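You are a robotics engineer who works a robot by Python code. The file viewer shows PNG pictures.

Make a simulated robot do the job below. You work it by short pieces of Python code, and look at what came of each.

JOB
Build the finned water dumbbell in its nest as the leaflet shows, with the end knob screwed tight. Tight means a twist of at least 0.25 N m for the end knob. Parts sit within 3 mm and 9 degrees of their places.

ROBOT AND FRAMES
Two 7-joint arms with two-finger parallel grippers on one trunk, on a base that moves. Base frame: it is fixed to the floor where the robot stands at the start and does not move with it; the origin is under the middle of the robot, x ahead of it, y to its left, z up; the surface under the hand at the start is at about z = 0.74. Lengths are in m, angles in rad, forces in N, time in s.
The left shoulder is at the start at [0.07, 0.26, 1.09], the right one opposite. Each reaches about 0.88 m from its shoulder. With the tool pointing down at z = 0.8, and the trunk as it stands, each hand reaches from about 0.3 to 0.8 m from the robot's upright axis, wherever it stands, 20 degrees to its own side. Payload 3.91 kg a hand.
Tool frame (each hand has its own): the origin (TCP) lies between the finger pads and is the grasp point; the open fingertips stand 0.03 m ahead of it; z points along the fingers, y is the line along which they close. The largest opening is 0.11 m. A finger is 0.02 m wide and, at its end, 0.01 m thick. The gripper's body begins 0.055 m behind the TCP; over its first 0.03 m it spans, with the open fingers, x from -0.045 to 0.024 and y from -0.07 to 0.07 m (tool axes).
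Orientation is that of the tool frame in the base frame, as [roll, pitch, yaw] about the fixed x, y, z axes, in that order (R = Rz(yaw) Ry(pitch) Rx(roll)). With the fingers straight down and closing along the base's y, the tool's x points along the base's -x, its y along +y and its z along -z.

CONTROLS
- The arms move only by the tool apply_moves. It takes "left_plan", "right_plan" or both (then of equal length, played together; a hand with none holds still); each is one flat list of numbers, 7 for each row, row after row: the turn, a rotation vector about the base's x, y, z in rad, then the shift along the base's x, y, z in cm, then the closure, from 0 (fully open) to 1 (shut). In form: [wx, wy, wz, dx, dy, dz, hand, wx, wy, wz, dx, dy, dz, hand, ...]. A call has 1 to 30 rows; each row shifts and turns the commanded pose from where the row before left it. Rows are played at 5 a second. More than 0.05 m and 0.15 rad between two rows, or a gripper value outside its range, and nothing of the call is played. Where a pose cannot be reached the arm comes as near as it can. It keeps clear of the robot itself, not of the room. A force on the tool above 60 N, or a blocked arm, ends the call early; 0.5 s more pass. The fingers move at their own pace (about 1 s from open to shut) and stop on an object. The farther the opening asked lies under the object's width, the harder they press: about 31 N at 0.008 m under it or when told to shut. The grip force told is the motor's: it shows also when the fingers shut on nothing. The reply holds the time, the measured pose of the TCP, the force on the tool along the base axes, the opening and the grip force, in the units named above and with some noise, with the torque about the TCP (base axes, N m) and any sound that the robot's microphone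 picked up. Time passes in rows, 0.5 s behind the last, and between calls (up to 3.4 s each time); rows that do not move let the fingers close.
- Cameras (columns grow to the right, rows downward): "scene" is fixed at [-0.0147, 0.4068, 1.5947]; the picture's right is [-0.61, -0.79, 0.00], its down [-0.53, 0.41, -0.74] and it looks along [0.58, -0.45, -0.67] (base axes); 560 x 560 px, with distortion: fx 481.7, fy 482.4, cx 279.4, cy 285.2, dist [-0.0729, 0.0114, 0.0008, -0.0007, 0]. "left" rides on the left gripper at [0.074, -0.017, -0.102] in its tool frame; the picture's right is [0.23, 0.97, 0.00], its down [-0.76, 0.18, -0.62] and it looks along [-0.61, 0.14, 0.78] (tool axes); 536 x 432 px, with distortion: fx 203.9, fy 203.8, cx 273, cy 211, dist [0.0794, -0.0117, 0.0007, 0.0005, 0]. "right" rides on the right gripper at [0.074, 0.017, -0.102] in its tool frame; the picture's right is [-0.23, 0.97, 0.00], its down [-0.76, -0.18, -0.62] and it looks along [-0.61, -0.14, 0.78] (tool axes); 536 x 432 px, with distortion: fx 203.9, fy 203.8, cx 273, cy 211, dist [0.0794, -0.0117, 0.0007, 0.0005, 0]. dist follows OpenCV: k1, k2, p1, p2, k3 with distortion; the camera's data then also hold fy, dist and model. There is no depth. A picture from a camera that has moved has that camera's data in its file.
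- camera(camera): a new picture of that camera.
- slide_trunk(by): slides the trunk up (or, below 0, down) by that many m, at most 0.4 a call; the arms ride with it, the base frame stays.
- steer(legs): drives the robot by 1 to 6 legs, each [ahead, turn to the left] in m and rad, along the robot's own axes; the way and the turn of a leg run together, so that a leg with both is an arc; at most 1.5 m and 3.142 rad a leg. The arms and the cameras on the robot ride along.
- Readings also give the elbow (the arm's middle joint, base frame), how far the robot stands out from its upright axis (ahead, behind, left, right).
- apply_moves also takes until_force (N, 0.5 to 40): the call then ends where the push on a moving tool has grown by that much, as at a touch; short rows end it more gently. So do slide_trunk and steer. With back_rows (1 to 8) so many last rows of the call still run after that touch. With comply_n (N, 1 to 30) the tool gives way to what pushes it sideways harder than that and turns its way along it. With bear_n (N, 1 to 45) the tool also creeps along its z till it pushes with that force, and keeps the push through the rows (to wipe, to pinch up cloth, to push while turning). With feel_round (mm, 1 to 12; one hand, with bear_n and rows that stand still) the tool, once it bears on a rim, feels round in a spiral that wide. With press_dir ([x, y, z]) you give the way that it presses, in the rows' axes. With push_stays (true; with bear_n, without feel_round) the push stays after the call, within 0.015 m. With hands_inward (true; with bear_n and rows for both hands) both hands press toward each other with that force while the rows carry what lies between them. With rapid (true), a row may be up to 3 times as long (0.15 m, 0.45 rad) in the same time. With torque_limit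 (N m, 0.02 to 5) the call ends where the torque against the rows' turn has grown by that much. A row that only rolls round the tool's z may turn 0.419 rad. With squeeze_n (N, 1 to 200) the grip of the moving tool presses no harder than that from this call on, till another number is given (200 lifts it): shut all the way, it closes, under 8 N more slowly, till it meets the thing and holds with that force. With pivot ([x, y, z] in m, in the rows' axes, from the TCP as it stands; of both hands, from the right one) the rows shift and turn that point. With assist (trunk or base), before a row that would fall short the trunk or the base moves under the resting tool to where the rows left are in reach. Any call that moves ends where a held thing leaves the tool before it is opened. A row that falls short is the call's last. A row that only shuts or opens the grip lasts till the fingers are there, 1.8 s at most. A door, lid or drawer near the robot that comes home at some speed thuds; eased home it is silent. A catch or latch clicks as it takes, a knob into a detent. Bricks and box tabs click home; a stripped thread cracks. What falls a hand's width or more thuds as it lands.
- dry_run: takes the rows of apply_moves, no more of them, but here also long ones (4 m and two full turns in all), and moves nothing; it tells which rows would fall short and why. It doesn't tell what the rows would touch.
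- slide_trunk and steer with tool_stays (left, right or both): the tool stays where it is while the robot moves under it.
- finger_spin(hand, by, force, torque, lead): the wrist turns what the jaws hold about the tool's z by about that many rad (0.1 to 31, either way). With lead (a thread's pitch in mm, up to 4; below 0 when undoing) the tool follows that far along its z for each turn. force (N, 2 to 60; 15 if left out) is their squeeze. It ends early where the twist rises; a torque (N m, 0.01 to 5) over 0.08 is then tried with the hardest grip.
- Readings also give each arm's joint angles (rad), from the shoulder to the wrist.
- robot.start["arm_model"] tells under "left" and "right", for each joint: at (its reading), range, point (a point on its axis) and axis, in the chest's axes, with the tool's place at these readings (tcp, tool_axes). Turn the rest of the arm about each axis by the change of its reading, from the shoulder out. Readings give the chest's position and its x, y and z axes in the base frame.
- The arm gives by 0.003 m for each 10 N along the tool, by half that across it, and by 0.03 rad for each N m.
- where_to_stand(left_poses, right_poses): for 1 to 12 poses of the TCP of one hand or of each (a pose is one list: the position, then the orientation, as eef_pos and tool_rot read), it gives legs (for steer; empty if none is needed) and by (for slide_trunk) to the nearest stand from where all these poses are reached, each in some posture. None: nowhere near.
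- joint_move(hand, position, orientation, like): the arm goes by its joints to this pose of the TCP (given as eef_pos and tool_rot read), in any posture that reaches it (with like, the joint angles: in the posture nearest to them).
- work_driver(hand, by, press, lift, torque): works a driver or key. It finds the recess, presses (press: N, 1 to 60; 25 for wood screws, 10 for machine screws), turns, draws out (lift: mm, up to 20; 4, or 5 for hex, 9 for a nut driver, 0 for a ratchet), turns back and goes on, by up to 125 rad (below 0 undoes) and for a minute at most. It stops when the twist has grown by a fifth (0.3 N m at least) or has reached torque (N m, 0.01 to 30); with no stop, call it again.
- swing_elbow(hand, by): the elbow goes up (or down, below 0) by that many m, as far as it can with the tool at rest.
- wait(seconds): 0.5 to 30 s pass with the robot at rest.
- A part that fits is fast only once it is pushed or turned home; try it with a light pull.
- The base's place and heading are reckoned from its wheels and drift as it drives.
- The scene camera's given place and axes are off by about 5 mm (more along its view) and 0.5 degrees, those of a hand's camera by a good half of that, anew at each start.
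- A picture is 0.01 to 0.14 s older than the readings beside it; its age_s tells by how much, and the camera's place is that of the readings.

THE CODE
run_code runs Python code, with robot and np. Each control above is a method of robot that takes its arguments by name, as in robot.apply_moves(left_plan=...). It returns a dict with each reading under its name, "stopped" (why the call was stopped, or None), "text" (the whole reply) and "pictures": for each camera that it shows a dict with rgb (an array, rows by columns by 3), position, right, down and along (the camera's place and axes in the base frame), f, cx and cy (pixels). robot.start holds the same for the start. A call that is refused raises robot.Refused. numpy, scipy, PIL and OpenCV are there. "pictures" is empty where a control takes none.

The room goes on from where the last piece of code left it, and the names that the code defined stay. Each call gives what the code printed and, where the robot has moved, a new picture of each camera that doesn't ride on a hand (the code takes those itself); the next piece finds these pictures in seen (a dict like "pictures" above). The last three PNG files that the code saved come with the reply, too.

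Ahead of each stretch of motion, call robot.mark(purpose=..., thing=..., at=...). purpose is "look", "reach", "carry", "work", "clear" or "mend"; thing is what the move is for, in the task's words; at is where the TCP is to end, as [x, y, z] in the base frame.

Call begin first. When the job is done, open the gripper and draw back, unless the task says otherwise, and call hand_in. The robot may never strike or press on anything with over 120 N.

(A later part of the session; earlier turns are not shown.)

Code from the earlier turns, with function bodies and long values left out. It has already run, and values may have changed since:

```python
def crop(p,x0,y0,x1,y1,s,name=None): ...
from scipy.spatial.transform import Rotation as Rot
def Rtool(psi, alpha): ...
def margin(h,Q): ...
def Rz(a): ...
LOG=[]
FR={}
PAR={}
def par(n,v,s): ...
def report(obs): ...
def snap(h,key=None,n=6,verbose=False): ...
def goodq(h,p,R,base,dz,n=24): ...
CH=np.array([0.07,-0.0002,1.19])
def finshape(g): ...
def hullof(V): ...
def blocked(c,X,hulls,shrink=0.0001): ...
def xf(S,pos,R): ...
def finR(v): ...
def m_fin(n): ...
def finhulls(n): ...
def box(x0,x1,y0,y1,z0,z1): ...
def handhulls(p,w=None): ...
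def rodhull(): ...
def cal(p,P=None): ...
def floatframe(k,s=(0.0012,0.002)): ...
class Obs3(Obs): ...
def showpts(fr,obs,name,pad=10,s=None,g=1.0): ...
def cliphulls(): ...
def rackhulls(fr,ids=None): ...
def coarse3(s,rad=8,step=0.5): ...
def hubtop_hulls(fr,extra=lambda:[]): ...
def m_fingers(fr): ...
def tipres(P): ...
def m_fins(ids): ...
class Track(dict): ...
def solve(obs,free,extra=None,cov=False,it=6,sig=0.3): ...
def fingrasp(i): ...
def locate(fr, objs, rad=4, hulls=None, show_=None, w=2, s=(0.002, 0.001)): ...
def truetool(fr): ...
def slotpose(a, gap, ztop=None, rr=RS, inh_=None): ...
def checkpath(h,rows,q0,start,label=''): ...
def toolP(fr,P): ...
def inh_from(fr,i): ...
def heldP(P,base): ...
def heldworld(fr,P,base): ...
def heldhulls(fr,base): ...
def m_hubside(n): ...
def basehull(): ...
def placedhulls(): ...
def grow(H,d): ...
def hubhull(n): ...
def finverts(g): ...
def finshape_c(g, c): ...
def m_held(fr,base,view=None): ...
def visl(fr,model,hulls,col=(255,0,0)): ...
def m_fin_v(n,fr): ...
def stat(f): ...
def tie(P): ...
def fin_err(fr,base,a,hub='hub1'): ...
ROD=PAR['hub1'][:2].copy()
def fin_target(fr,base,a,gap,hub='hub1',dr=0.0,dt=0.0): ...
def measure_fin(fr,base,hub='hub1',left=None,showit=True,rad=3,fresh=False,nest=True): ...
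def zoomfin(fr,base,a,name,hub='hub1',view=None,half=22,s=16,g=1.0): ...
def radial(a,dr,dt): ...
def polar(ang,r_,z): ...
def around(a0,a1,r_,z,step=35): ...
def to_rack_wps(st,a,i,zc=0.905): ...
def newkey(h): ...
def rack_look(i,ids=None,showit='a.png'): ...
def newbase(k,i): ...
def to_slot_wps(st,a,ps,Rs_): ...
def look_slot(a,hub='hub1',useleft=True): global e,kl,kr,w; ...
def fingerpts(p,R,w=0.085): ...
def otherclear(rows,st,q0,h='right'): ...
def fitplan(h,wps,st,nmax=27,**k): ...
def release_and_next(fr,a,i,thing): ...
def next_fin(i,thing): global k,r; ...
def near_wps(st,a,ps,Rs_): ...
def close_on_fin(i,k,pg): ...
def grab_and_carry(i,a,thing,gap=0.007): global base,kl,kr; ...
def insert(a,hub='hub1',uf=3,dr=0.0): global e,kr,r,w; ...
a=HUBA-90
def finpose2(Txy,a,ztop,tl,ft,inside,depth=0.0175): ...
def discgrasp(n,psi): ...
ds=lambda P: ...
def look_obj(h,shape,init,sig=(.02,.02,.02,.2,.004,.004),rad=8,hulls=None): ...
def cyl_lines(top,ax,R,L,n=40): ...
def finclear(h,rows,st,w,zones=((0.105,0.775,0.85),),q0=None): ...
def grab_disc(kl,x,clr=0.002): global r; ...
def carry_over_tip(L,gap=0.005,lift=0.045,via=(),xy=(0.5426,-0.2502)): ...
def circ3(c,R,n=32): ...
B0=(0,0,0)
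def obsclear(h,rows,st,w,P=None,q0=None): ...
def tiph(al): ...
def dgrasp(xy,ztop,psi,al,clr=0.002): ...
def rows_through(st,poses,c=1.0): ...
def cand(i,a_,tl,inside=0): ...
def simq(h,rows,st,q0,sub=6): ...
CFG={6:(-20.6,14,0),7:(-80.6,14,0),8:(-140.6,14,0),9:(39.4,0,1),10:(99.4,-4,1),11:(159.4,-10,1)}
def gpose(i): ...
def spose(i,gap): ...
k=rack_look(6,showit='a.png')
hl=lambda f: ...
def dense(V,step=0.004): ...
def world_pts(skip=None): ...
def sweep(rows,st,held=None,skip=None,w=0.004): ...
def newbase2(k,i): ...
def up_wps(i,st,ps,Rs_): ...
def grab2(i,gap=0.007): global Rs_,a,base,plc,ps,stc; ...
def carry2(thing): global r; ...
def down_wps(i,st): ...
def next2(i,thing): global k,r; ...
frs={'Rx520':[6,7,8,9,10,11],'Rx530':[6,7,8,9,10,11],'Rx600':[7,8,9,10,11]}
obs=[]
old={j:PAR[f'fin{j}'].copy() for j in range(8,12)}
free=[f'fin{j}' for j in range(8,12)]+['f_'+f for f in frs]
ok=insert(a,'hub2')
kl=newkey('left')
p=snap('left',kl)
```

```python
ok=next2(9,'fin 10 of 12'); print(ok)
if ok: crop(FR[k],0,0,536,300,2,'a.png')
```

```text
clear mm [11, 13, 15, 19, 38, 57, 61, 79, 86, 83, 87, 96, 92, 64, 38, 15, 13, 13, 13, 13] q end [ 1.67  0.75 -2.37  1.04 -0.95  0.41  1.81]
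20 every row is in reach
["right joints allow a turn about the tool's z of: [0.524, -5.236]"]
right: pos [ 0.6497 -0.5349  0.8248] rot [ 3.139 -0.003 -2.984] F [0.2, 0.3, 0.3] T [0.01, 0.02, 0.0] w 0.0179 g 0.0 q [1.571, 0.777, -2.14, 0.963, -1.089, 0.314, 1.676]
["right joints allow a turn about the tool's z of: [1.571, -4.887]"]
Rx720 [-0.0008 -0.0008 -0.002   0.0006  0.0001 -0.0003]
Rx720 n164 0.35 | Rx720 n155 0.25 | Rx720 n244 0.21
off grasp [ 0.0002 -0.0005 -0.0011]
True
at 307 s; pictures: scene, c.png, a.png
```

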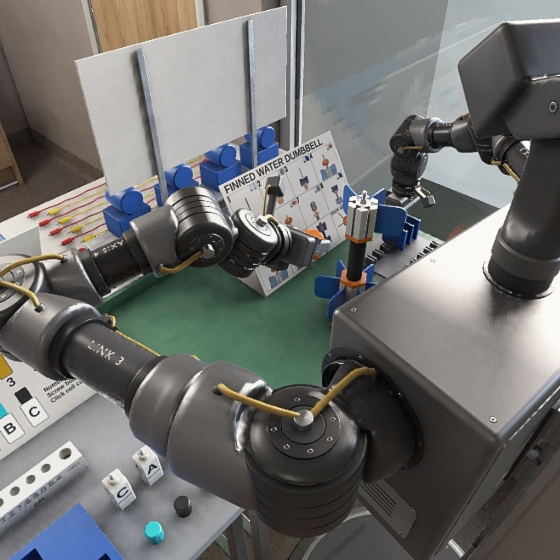

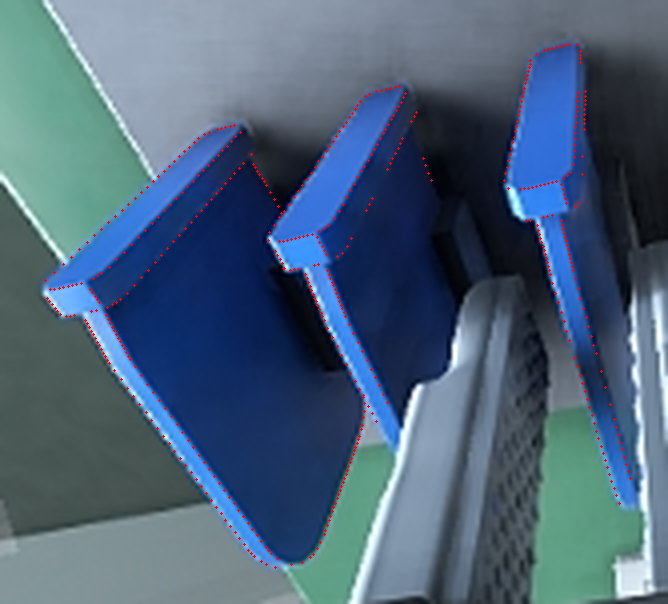

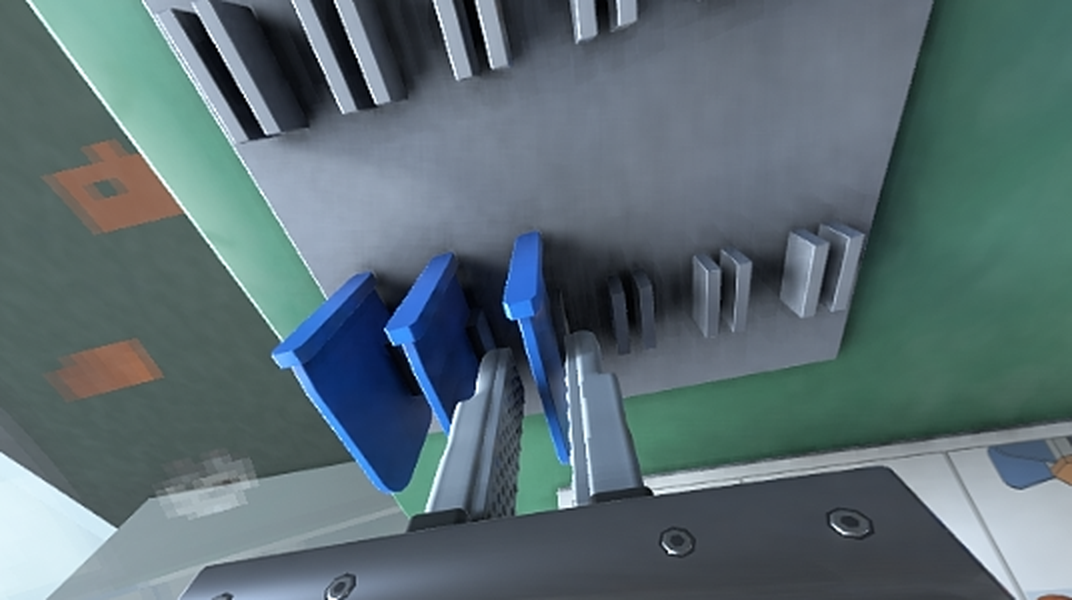

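```python
def updCH():
    global CH
    CH=np.array(LOG[-1]['chest position']); print('chest',CH,LOG[-1]['robot x, y, heading'])
updCH()
ok=grab2(9)
if ok:
    carry2('fin 10 of 12'); updCH(); look_slot(a,'hub2',True)
```

```text
chest [0.0699 0.0016 1.1971] [0.0716, -0.0, 0.004]
["right joints allow a turn about the tool's z of: [1.571, -4.887]"]
width 0.0028 31.2 [-0.6, 0.6, 1.9]
Rx730 [-0.001  -0.0012 -0.001   0.0002  0.0002 -0.    ]
Rx730 n172 0.24 | Rx730 n239 0.20
clear mm [20, 20, 25, 26, 46, 78, 101, 96, 96, 105, 99, 75, 52, 41, 27, 23, 13, 12, 7, 7, 7, 7] q end [ 2.31  0.46 -2.03  1.77 -1.35  0.61  2.11]
22 every row is in reach
right: pos [ 0.579  -0.2194  1.1446] rot [-3.141 -0.002 -2.45 ] F [0.5, -0.3, -0.7] T [-0.01, 0.04, -0.01] w 0.0028 g 31.1 q [2.375, 0.424, -2.133, 1.78, -1.246, 0.665, 2.136]
["right joints allow a turn about the tool's z of: [0.873, -5.236]"]
chest [0.0707 0.     1.1915] [0.0716, -0.0, 0.004]
T end: radial 0.67 sideways 0.83 height 7.64 mm; roll 0.0051 pitch 0.0019 yaw -0.0032
f_Rx740 [-0.0013 -0.0001  0.0006  0.0015  0.0023 -0.0064] +- [0.0002 0.0002 0.0002 0.0011 0.0008 0.0008]
held [ 0.0003 -0.0002  0.0003  0.0006 -0.0008  0.0044] +- [0.0001 0.     0.0002 0.0012 0.0012 0.0025]
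Rx740 n450 0.25 | Rx740 n53 0.44 | Rx740 n137 0.39 | Lx750 n146 0.20 | Lx750 n76 0.16
T end: radial 0.70 sideways 0.76 height 8.24 mm; roll 0.0040 pitch 0.0008 yaw -0.0007
at 313 s; pictures: scene, b.png, a.png
```

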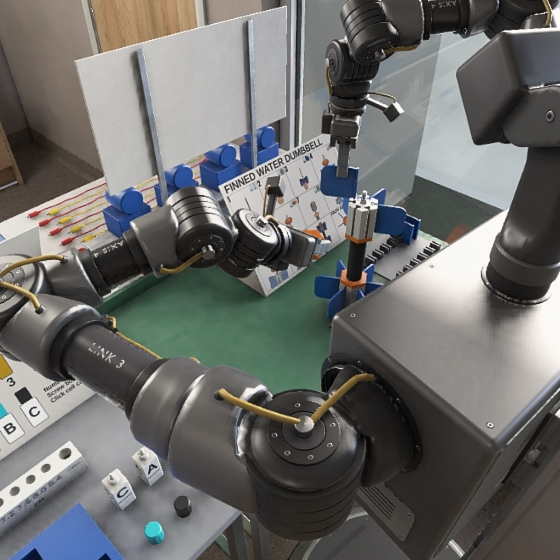

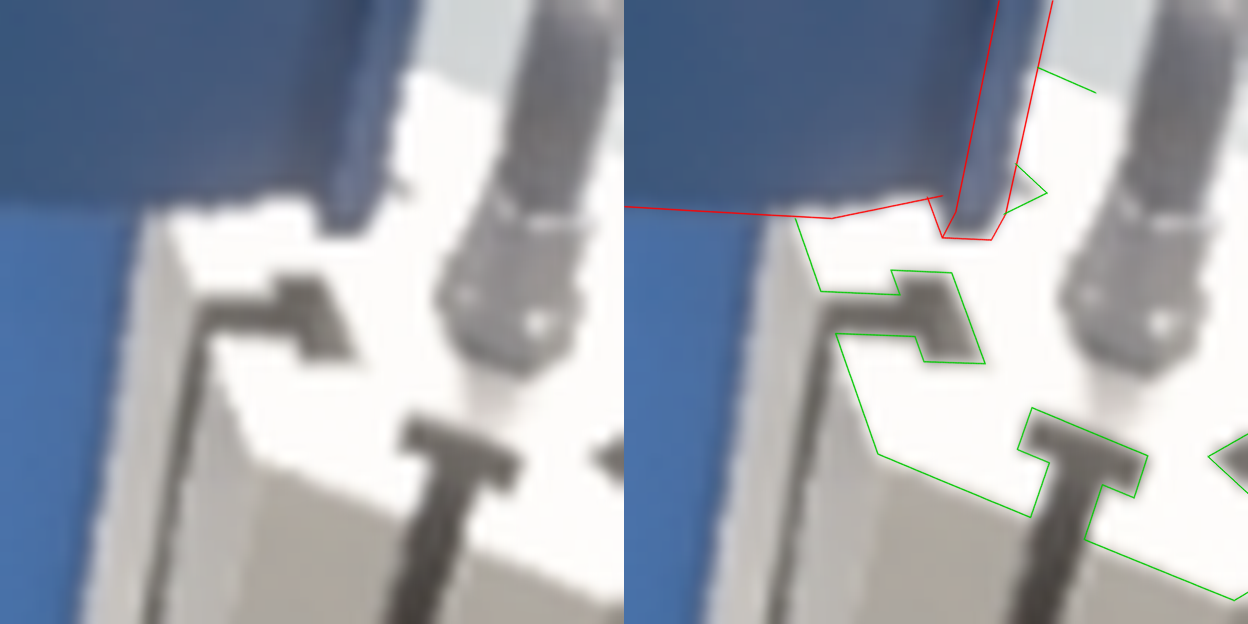

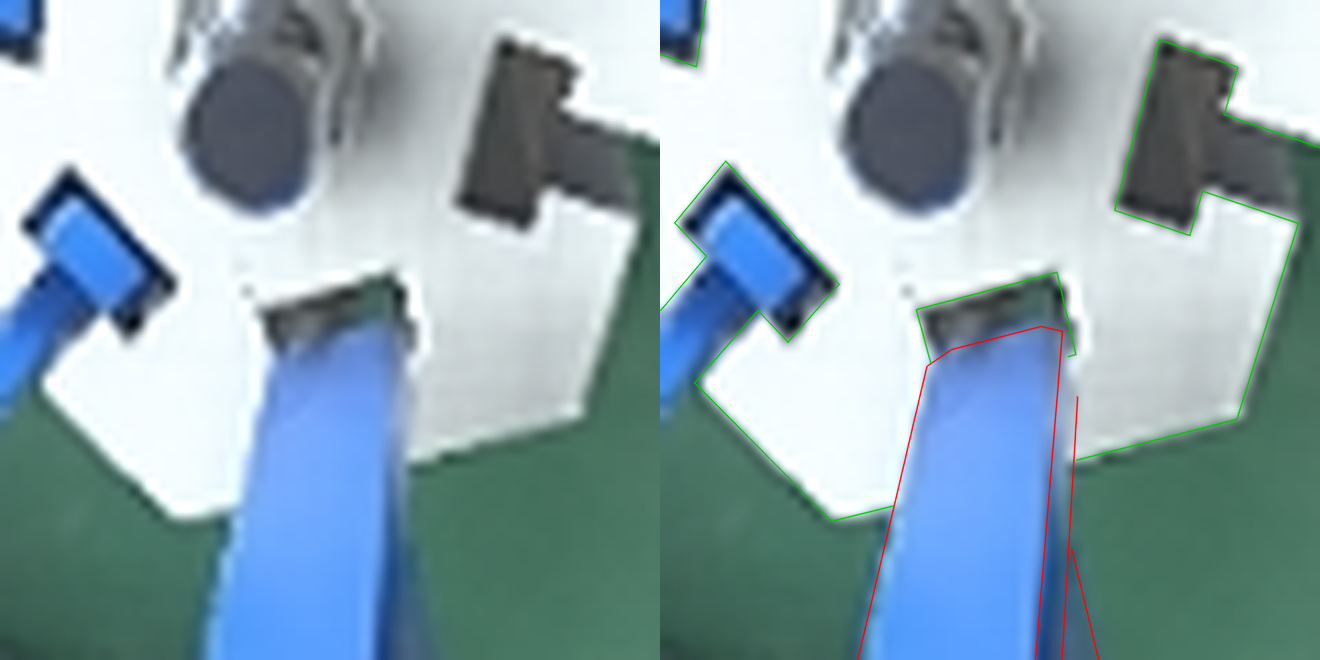

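```python
ok=insert(a,'hub2'); print(ok)
kl=newkey('left'); p=snap('left',kl); crop(p,200,0,400,150,5,'b.png'); crop(FR[kr],150,20,400,240,4,'a.png')
```

```text
right: pos [ 0.5779 -0.2197  1.0682] rot [-3.141 -0.002 -2.45 ] F [0.5, 0.4, 0.6] T [-0.03, -0.01, -0.02] w 0.0028 g 30.8 q [2.232, 0.457, -2.142, 1.874, -1.162, 0.485, 2.227]
STOPPED stopped in row 27 (right hand): the force on the tool changed by as much as was asked; the commanded pose now lies on the row's line, as far along as the tool got
["right joints allow a turn about the tool's z of: [0.698, -5.236]", "stopped in row 27 (right hand): the force on the tool changed by as much as was asked; the commanded pose now lies on the row's line, as far along as the tool got"]
T end: radial -0.57 sideways -0.13 height -70.11 mm; roll 0.0042 pitch 0.0016 yaw -0.0020
True
at 318 s; pictures: scene, b.png, a.png
```

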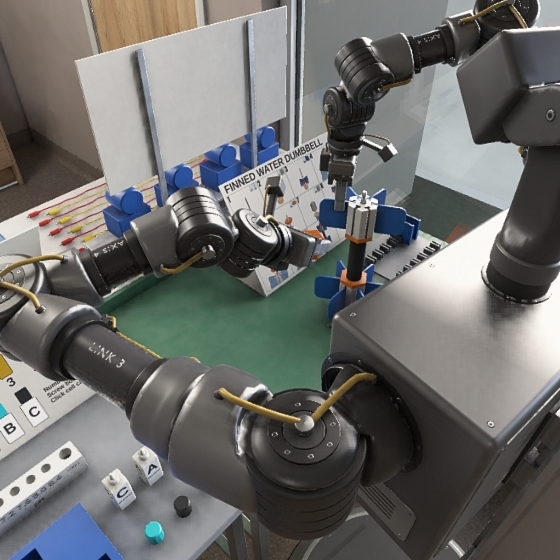

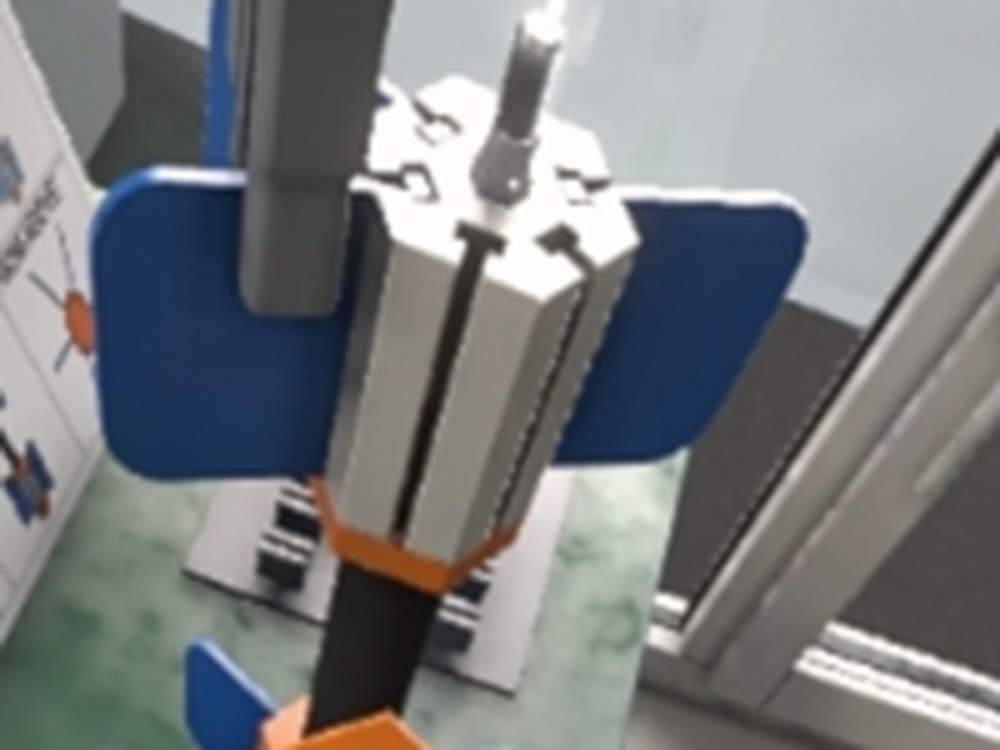

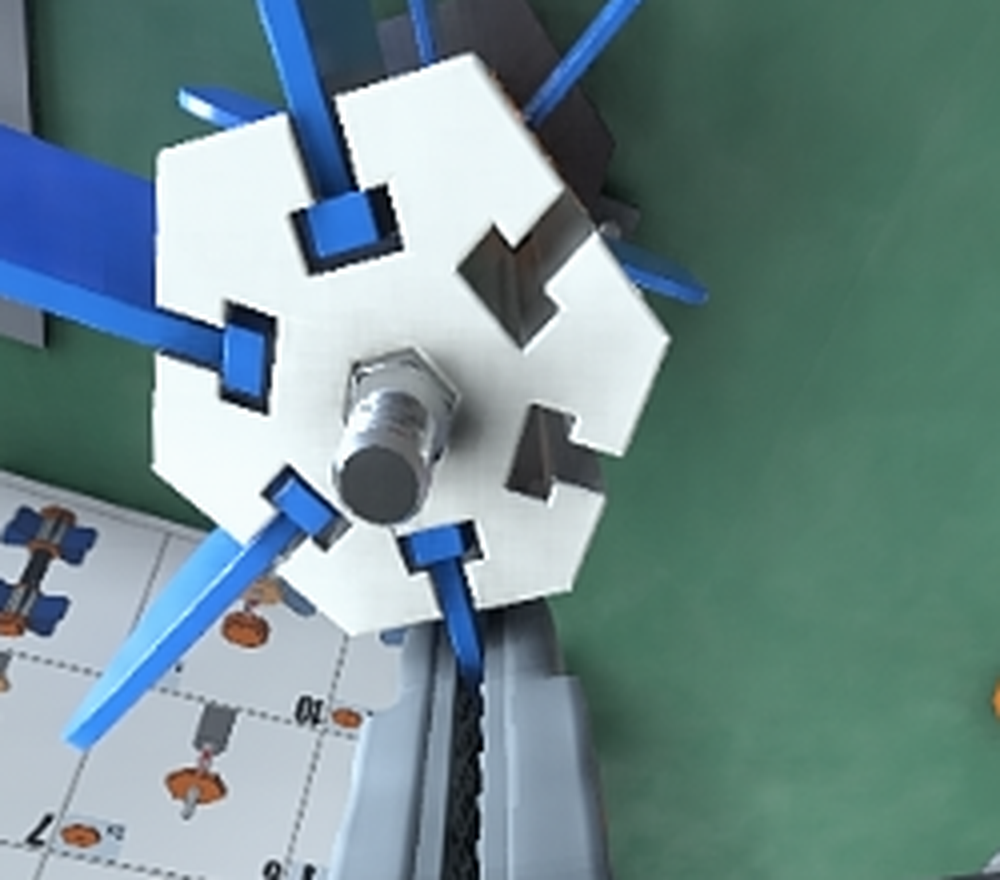

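```python
CFG[10]=(99.4,-7,1); CFG[11]=(159.4,-13,1)
ok=next2(10,'fin 11 of 12'); updCH()
if ok: ok=grab2(10)
if ok:
    carry2('fin 11 of 12'); updCH(); look_slot(a,'hub2',True)
```

```text
clear mm [10, 11, 16, 22, 22, 25, 46, 66, 81, 74, 75, 83, 101, 94, 64, 39, 15, 13, 13, 13, 13] q end [ 1.71  0.84 -2.46  1.08 -0.76  0.4   1.82]
21 every row is in reach
["right joints allow a turn about the tool's z of: [0.698, -5.236]"]
right: pos [ 0.653  -0.572   0.8248] rot [-3.13   0.128 -2.986] F [-0.5, 1.1, -0.4] T [-0.02, -0.01, 0.04] w 0.018 g 0.0 q [1.59, 0.89, -2.126, 1.025, -0.972, 0.264, 1.649]
["right joints allow a turn about the tool's z of: [1.571, -4.887]"]
Rx780 [-0.0012 -0.0013 -0.0009 -0.0004  0.0007  0.0002]
Rx780 n145 0.36 | Rx780 n158 0.34
off grasp [ 0.0006 -0.0004 -0.0012]
chest [ 0.0709 -0.0005  1.1898] [0.0716, -0.0, 0.004]
["right joints allow a turn about the tool's z of: [1.571, -4.887]"]
width 0.003 31.3 [-0.8, 1.8, -1.0]
Rx790 [-0.0017  0.0001  0.001  -0.0004 -0.0002  0.0001]
Rx790 n165 0.33 | Rx790 n97 0.28
clear mm [21, 21, 26, 26, 44, 75, 108, 123, 121, 123, 129, 116, 91, 67, 51, 46, 32, 19, 17, 11, 13, 7, 7, 7, 7] q end [ 2.36  0.56 -1.99  1.96 -1.21  0.66  1.25]
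25 every row is in reach
right: pos [ 0.5358 -0.208   1.1457] rot [-3.138  0.132 -1.402] F [-0.3, -0.5, -0.1] T [-0.01, -0.02, -0.03] w 0.003 g 30.7 q [2.396, 0.555, -2.054, 1.97, -1.143, 0.667, 1.257]
["right joints allow a turn about the tool's z of: [1.745, -4.363]"]
chest [ 0.071  -0.0006  1.1914] [0.0716, -0.0, 0.004]
T end: radial -0.83 sideways -0.70 height 6.12 mm; roll -0.0005 pitch -0.0006 yaw -0.0015
f_Rx800 [-0.0017  0.     -0.0002 -0.      0.0004 -0.0002] +- [0.0002 0.0001 0.0001 0.0007 0.0008 0.0007]
held [ 0.0002 -0.0003  0.0003 -0.0002  0.0021  0.0034] +- [0.0001 0.0001 0.0002 0.001  0.0014 0.0015]
Rx800 n450 0.23 | Rx800 n99 0.27 | Rx800 n111 0.29 | Lx810 n169 0.22 | Lx810 n103 0.23
T end: radial -0.80 sideways -0.78 height 6.18 mm; roll -0.0024 pitch -0.0007 yaw 0.0041
at 330 s; pictures: scene, c.png, b.png, a.png
```

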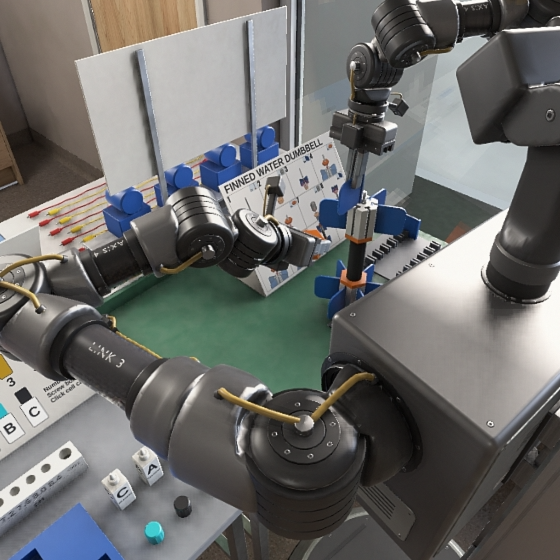

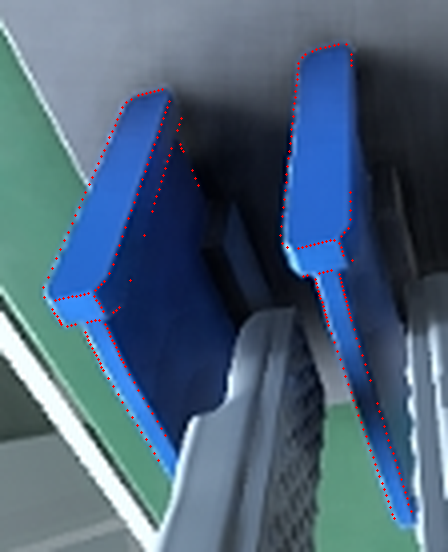

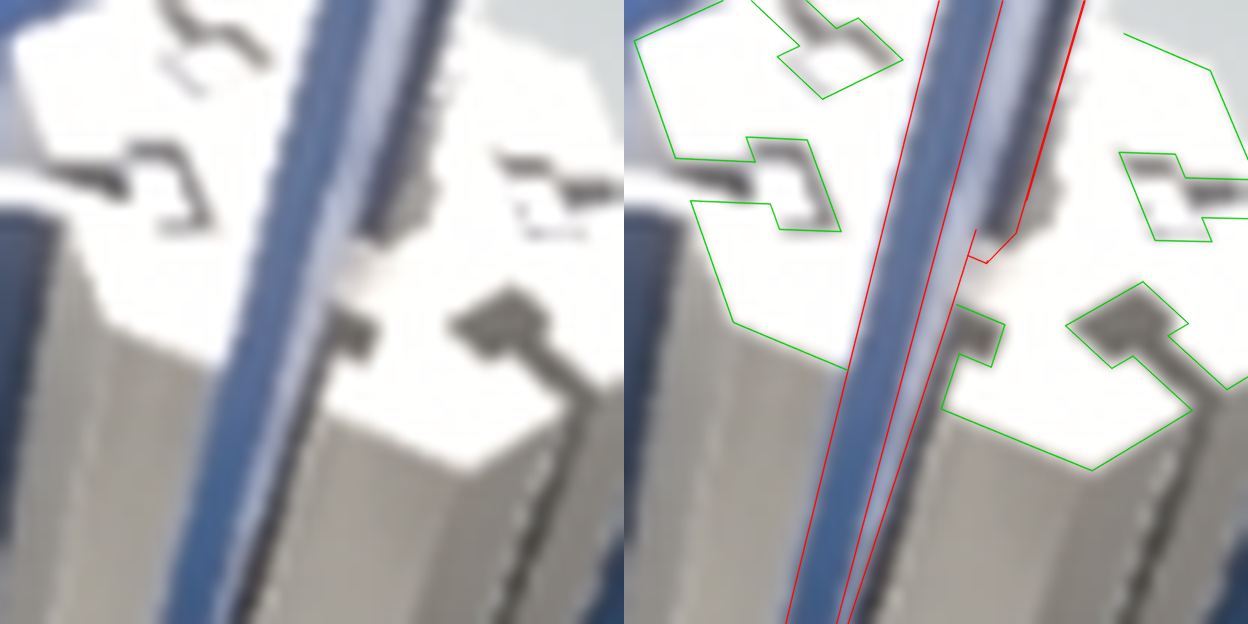

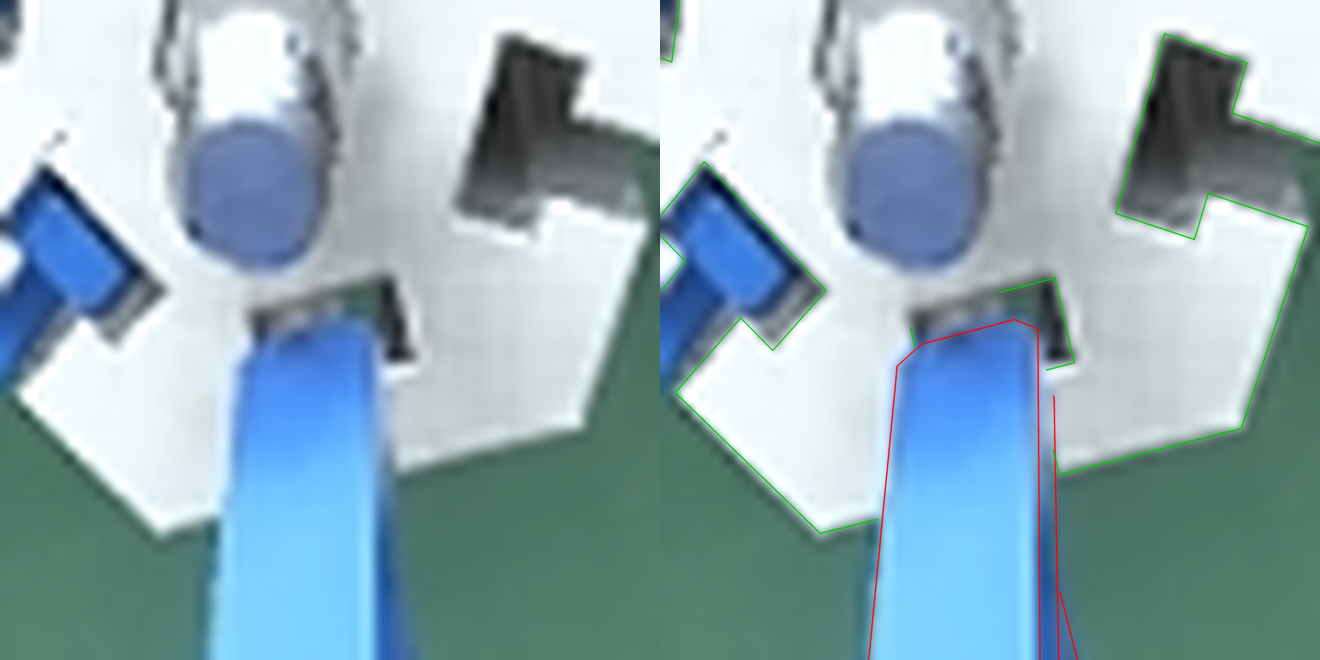

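```python
ok=insert(a,'hub2'); print(ok)
kl=newkey('left'); p=snap('left',kl); crop(p,200,0,400,150,5,'b.png'); crop(FR[kr],150,20,400,240,4,'a.png')
```

```text
right: pos [ 0.536  -0.2062  1.067 ] rot [ 3.14   0.125 -1.405] F [0.2, 0.3, 0.8] T [0.01, 0.03, -0.06] w 0.003 g 31.2 q [2.234, 0.571, -2.066, 2.049, -1.087, 0.475, 1.311]
STOPPED stopped in row 25 (right hand): the force on the tool changed by as much as was asked; the commanded pose now lies on the row's line, as far along as the tool got
["right joints allow a turn about the tool's z of: [1.571, -4.363]", "stopped in row 25 (right hand): the force on the tool changed by as much as was asked; the commanded pose now lies on the row's line, as far along as the tool got"]
T end: radial -0.00 sideways -0.40 height -71.54 mm; roll 0.0061 pitch 0.0016 yaw 0.0003
True
at 335 s; pictures: scene, b.png, a.png
```

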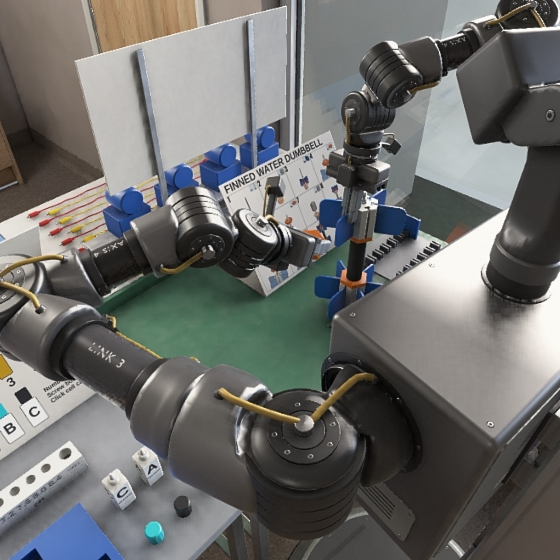

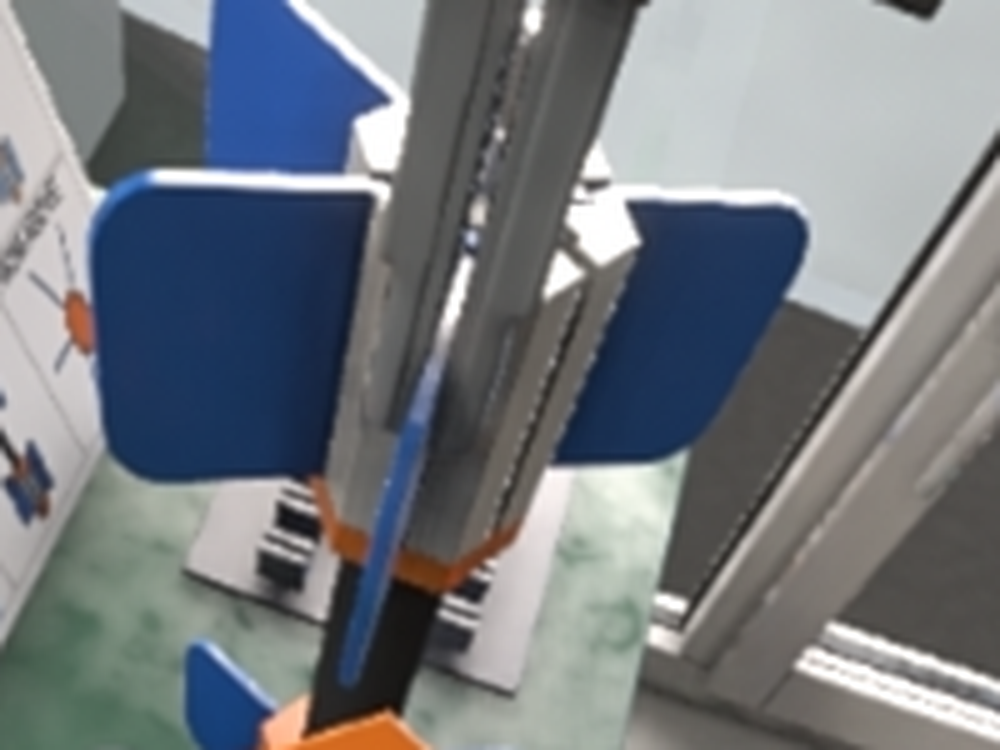

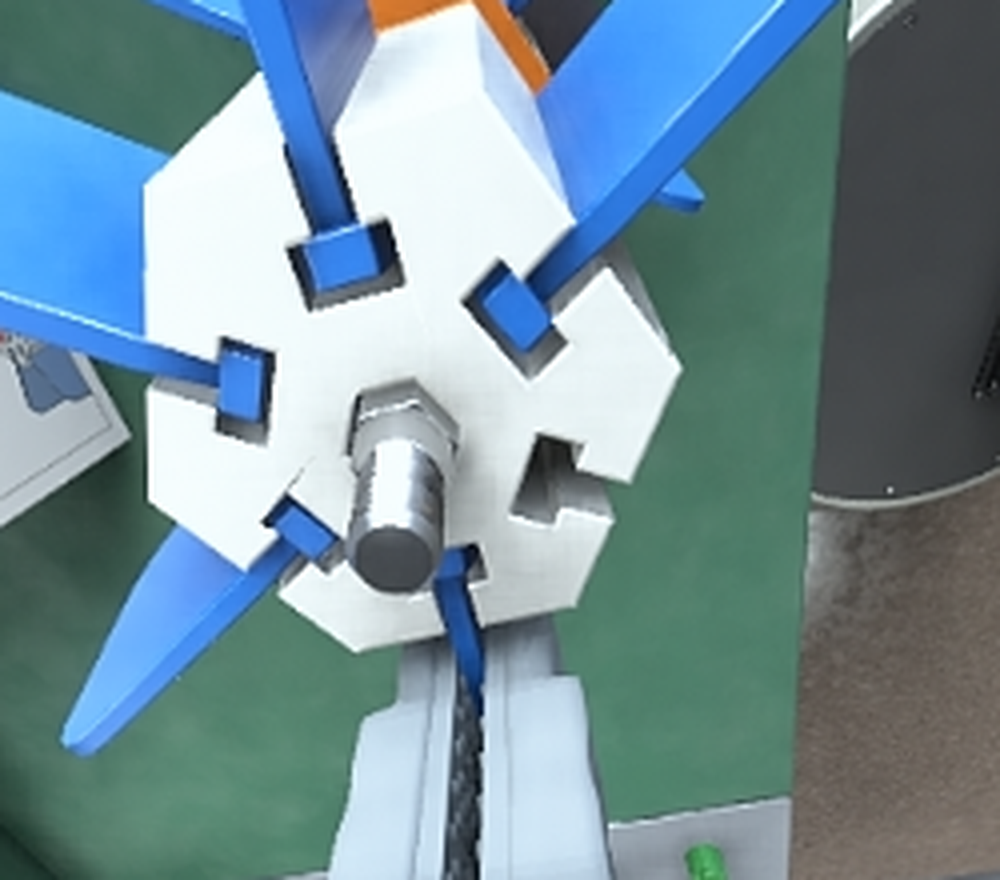

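```python
ok=next2(11,'fin 12 of 12'); updCH()
if ok: ok=grab2(11)
if ok:
    carry2('fin 12 of 12'); updCH(); par('held',np.zeros(6),np.array([.0008,.0003,.0008,.005,.003,.004])); look_slot(a,'hub2',True)
```

```text
clear mm [9, 12, 19, 25, 20, 20, 41, 42, 47, 55, 74, 74, 81, 99, 122, 90, 61, 38, 20, 19, 19, 19, 19] q end [ 1.64  0.94 -2.31  1.02 -0.74  0.36  1.69]
23 every row is in reach
["right joints allow a turn about the tool's z of: [1.571, -4.363]"]
right: pos [ 0.6543 -0.6082  0.8242] rot [-3.137  0.226 -2.984] F [0.4, 0.4, 0.0] T [-0.03, 0.0, -0.02] w 0.0181 g 0.0 q [1.553, 0.958, -2.094, 0.976, -0.871, 0.286, 1.567]
["right joints allow a turn about the tool's z of: [1.745, -4.712]"]
Rx840 [-0.0018 -0.0018  0.0003 -0.0005  0.0002  0.0001]
Rx840 n139 0.48
off grasp [-0.0021 -0.0009  0.0012]
chest [ 0.07   -0.0016  1.1922] [0.0716, -0.0, 0.004]
["right joints allow a turn about the tool's z of: [1.745, -4.712]"]
width 0.0029 30.6 [-1.2, 0.8, 0.6]
Rx850 [-0.0015 -0.001  -0.0003 -0.0004  0.0003 -0.    ]
Rx850 n76 0.46
clear mm [105, 109, 122, 139, 156, 155, 142, 140, 137, 113, 91, 70, 54, 44, 42, 44, 43, 36, 35, 33, 31, 22, 14, 7, 7, 7, 7] q end [ 2.4   0.55 -2.11  1.94 -1.24  0.85  0.1 ]
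27 every row is in reach
right: pos [ 0.5058 -0.2364  1.1442] rot [-3.139  0.227 -0.36 ] F [0.5, -0.3, 0.2] T [-0.04, -0.01, 0.0] w 0.0031 g 31.3 q [2.442, 0.534, -2.178, 1.944, -1.176, 0.864, 0.108]
["right joints allow a turn about the tool's z of: [2.967, -3.142]"]
chest [0.0721 0.001  1.1918] [0.0716, -0.0, 0.004]
T end: radial -0.96 sideways -1.25 height 7.24 mm; roll 0.0001 pitch 0.0029 yaw 0.0001
f_Rx860 [-0.0001 -0.0007  0.0009 -0.      0.0001 -0.0001] +- [0.0002 0.0001 0.0001 0.0008 0.0008 0.0007]
held [-0.0001  0.0001  0.0004 -0.0016  0.001  -0.0013] +- [0.0001 0.     0.0001 0.0012 0.0015 0.002 ]
Rx860 n428 0.21 | Rx860 n101 0.30 | Rx860 n85 0.36 | Lx870 n140 0.22 | Lx870 n69 0.27
T end: radial -1.45 sideways -1.07 height 8.14 mm; roll -0.0006 pitch 0.0007 yaw -0.0015
at 347 s; pictures: scene, c.png, b.png, a.png
```

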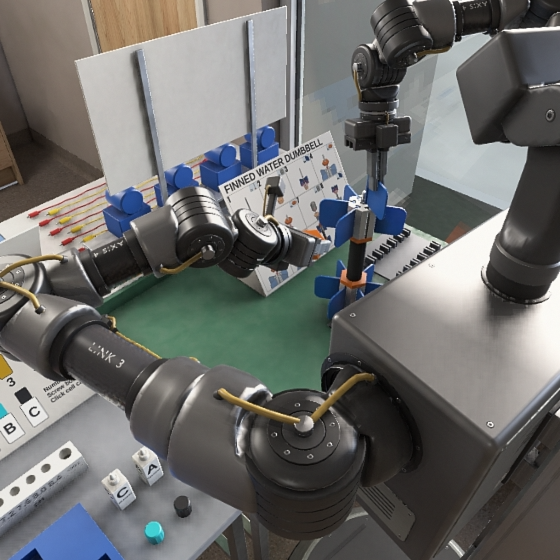

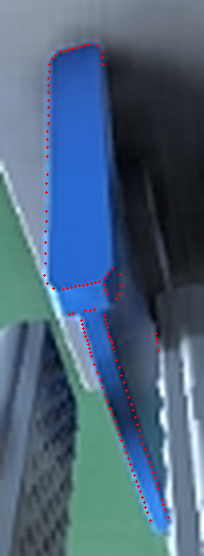

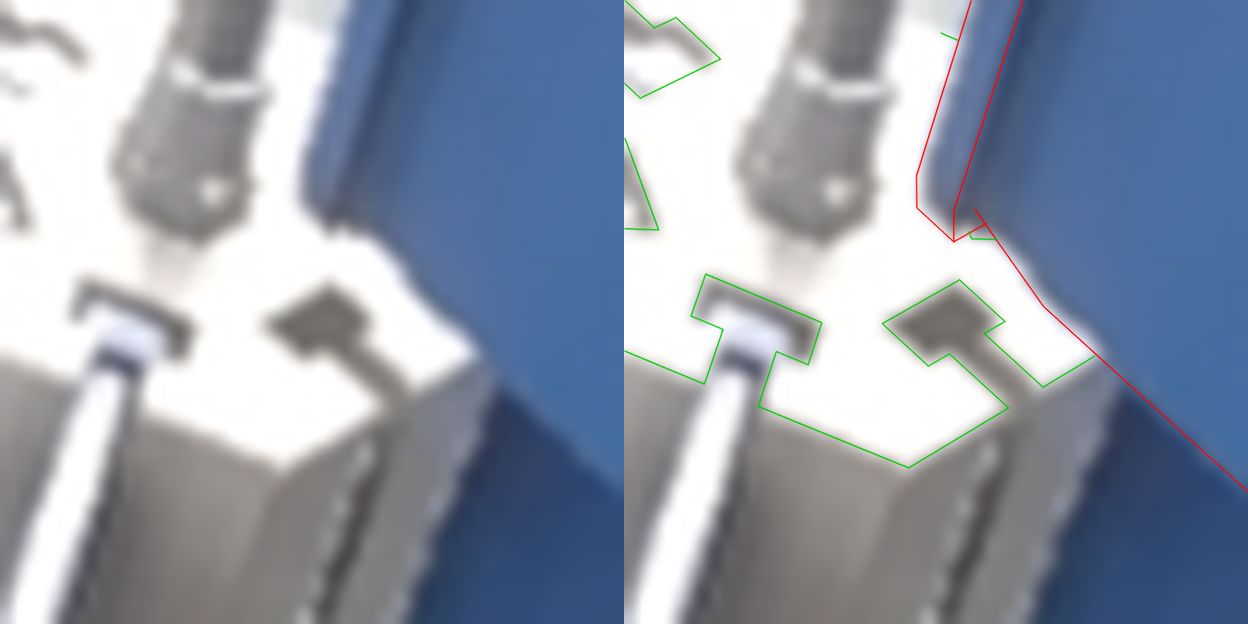

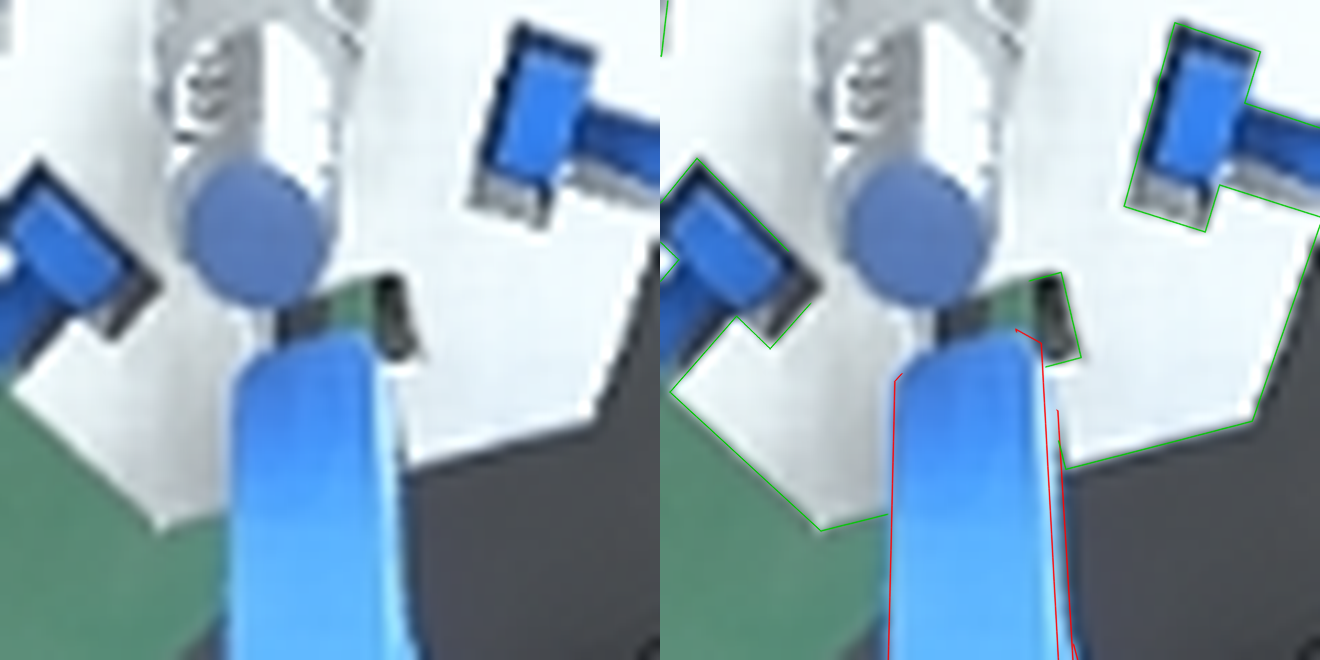

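```python
ok=insert(a,'hub2',dr=-0.00015); print(ok)
kl=newkey('left'); p=snap('left',kl); crop(p,200,0,400,150,5,'b.png'); crop(FR[kr],150,20,400,240,4,'a.png')
```

```text
right: pos [ 0.5048 -0.2377  1.0662] rot [-3.138  0.228 -0.351] F [0.1, 0.2, 0.1] T [-0.03, 0.01, -0.02] w 0.0031 g 31.1 q [2.293, 0.567, -2.196, 2.035, -1.084, 0.67, 0.182]
STOPPED stopped in row 26 (right hand): the force on the tool changed by as much as was asked; the commanded pose now lies on the row's line, as far along as the tool got
["right joints allow a turn about the tool's z of: [2.793, -3.142]", "stopped in row 26 (right hand): the force on the tool changed by as much as was asked; the commanded pose now lies on the row's line, as far along as the tool got"]
T end: radial -0.24 sideways 0.53 height -70.59 mm; roll -0.0000 pitch -0.0012 yaw 0.0026
True
at 353 s; pictures: scene, b.png, a.png
```

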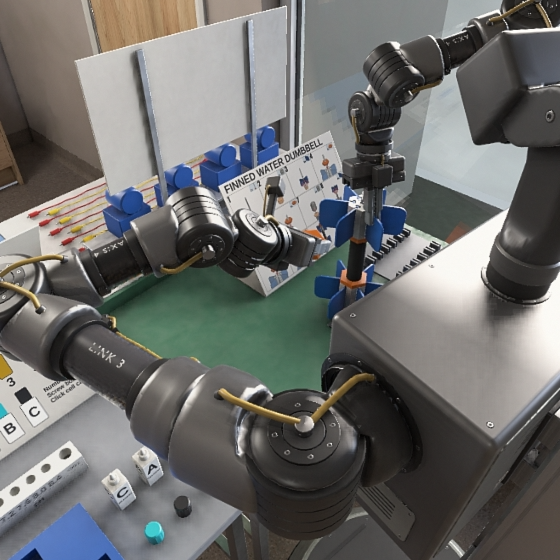

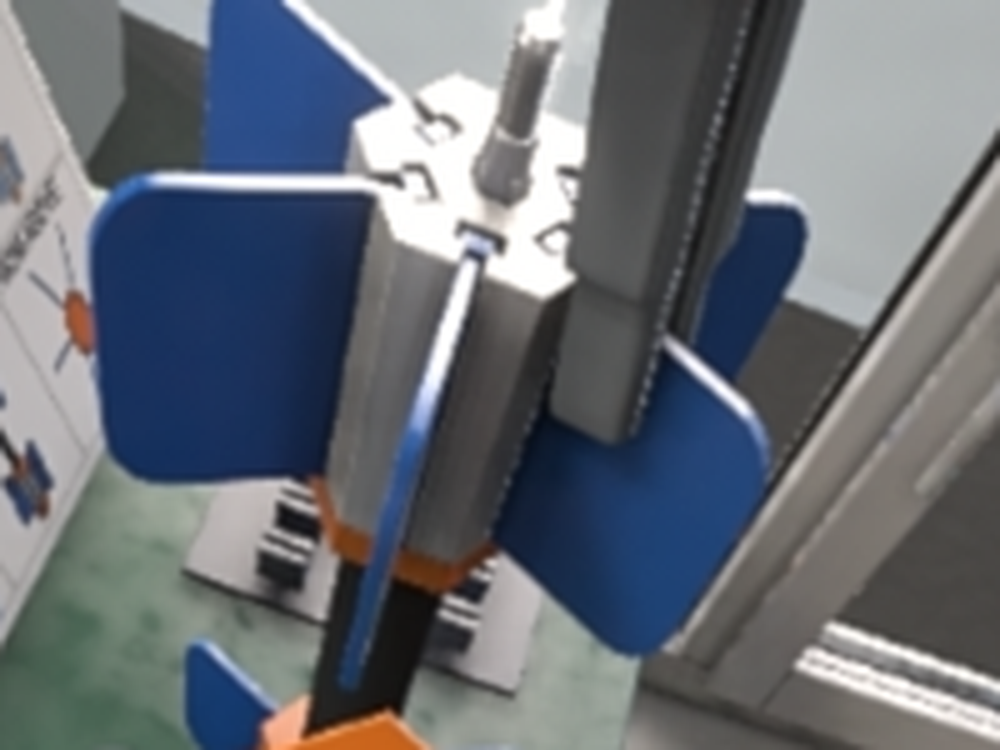

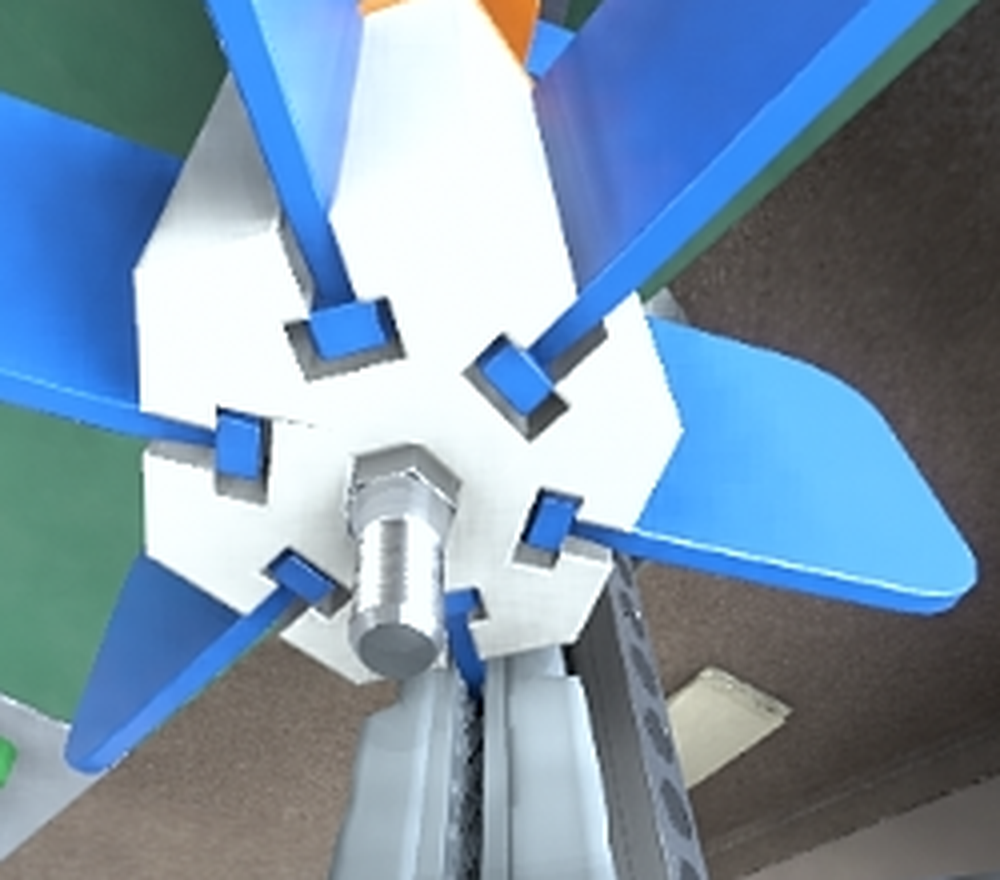

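```python
CH=np.array([0.07,0,1.19])
def mgb(h,p_,R_,turn,dz,fw=0.0):
    # base turned in place about its own axis
    Bm=Rz(turn); c0=np.array([0.07,0,0])+Bm@[fw,0,0]; pl_=Bm.T@(np.array(p_)-c0)+[0.07,0,0]
    q=goodq(h,pl_,Bm.T@R_,B0,dz); return (-1,None) if q is None else (float(margin(h,q)),q)
KN=np.array([0.61,0.172])
for dz in (0,0.08,0.16):
    print(dz,[(t_,[round(mgb('left',np.r_[ROD,z_],Rtool(-60+np.degrees(t_),0),t_,dz)[0],2) for z_ in (1.095,1.14)]) for t_ in (0,-0.15,-0.25,-0.35,-0.45,-0.6)])
    print('   knob',[round(mgb('left',np.r_[KN,0.775],Rtool(ps_,0),0,dz)[0],2) for ps_ in (-90,-45,0)])
def rpy(R_): return [float(v) for v in Rot.from_matrix(R_).as_euler('xyz')]
w_=robot.where_to_stand(left_poses=[[0.5425,-0.2506,1.095]+rpy(Rtool(-60,0)),[0.5425,-0.2506,1.14]+rpy(Rtool(-60,0))]); print(w_['text'])
w_=robot.where_to_stand(left_poses=[[0.61,0.172,0.775]+rpy(Rtool(-45,0)),[0.5425,-0.2506,1.095]+rpy(Rtool(-60,0)),[0.5425,-0.2506,1.14]+rpy(Rtool(-60,0))]); print(w_['text'])
w_=robot.where_to_stand(right_poses=[[0.61,0.172,0.775]+rpy(Rtool(45,0)),[0.5425,-0.2506,1.095]+rpy(Rtool(0,0)),[0.5425,-0.2506,1.14]+rpy(Rtool(0,0))]); print(w_['text'])
print(LOG[-1]['text'])
```

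```text
0 [(0, [-1, -1]), (-0.15, [-1, -1]), (-0.25, [-1, -1]), (-0.35, [0.12, 0.08]), (-0.45, [0.26, 0.23]), (-0.6, [0.42, 0.27])]
   knob [0.38, 0.45, 0.43]
0.08 [(0, [-1, -1]), (-0.15, [-1, -1]), (-0.25, [-1, -1]), (-0.35, [0.14, 0.13]), (-0.45, [0.28, 0.28]), (-0.6, [0.42, 0.37])]
   knob [0.47, 0.47, 0.45]
0.16 [(0, [-1, -1]), (-0.15, [-1, -1]), (-0.25, [-1, -1]), (-0.35, [0.15, 0.15]), (-0.45, [0.28, 0.28]), (-0.6, [0.42, 0.44])]
   knob [0.52, 0.53, 0.54]
legs: [[0.0, -1.107], [0.1677, 0.0], [0.0, 1.107]]
by: 0.0
legs: [[0.0, -1.107], [0.1677, 0.0], [0.0, 1.107]]
by: 0.0
legs: [[0.0, 0.524]]
by: 0.0
clock: 353.1
left_eef_pos: [0.4901, -0.0439, 1.0905]
left_tool_rot: [3.141, -1.041, -1.264]
left_contact_force: [-0.1, 0.8, -0.8]
left_torque: [0.0, 0.0, 0.01]
left_width: 0.0566
left_finger_force: 31.0
left_joint angles: [1.566, 0.456, -1.368, 2.334, -0.82, -0.431, -1.115]
left_elbow: [0.4953, 0.401, 1.1948]
right_eef_pos: [0.5048, -0.2377, 1.0662]
right_tool_rot: [-3.138, 0.228, -0.351]
right_contact_force: [0.1, 0.2, 0.1]
right_torque: [-0.03, 0.01, -0.02]
right_width: 0.0031
right_finger_force: 31.1
right_joint angles: [2.293, 0.567, -2.196, 2.035, -1.084, 0.67, 0.182]
right_elbow: [0.4035, -0.4417, 1.396]
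right joints allow a turn about the tool's z of: [2.793, -3.142]
trunk travel left (down, up): [-0.701, 0.239]
robot x, y, heading: [0.0716, -0.0, 0.004]
stands out: [0.546, 0.284, 0.469, 0.521]
chest position: [0.071, 0.0011, 1.1905]
chest axes: [[1.0, 0.0, -0.0002], [0.0, 1.0, 0.0], [0.0002, 0.0, 1.0]]
stopped in row 26 (right hand): the force on the tool changed by as much as was asked; the commanded pose now lies on the row's line, as far along as the tool got
at 353 s; pictures: scene
```

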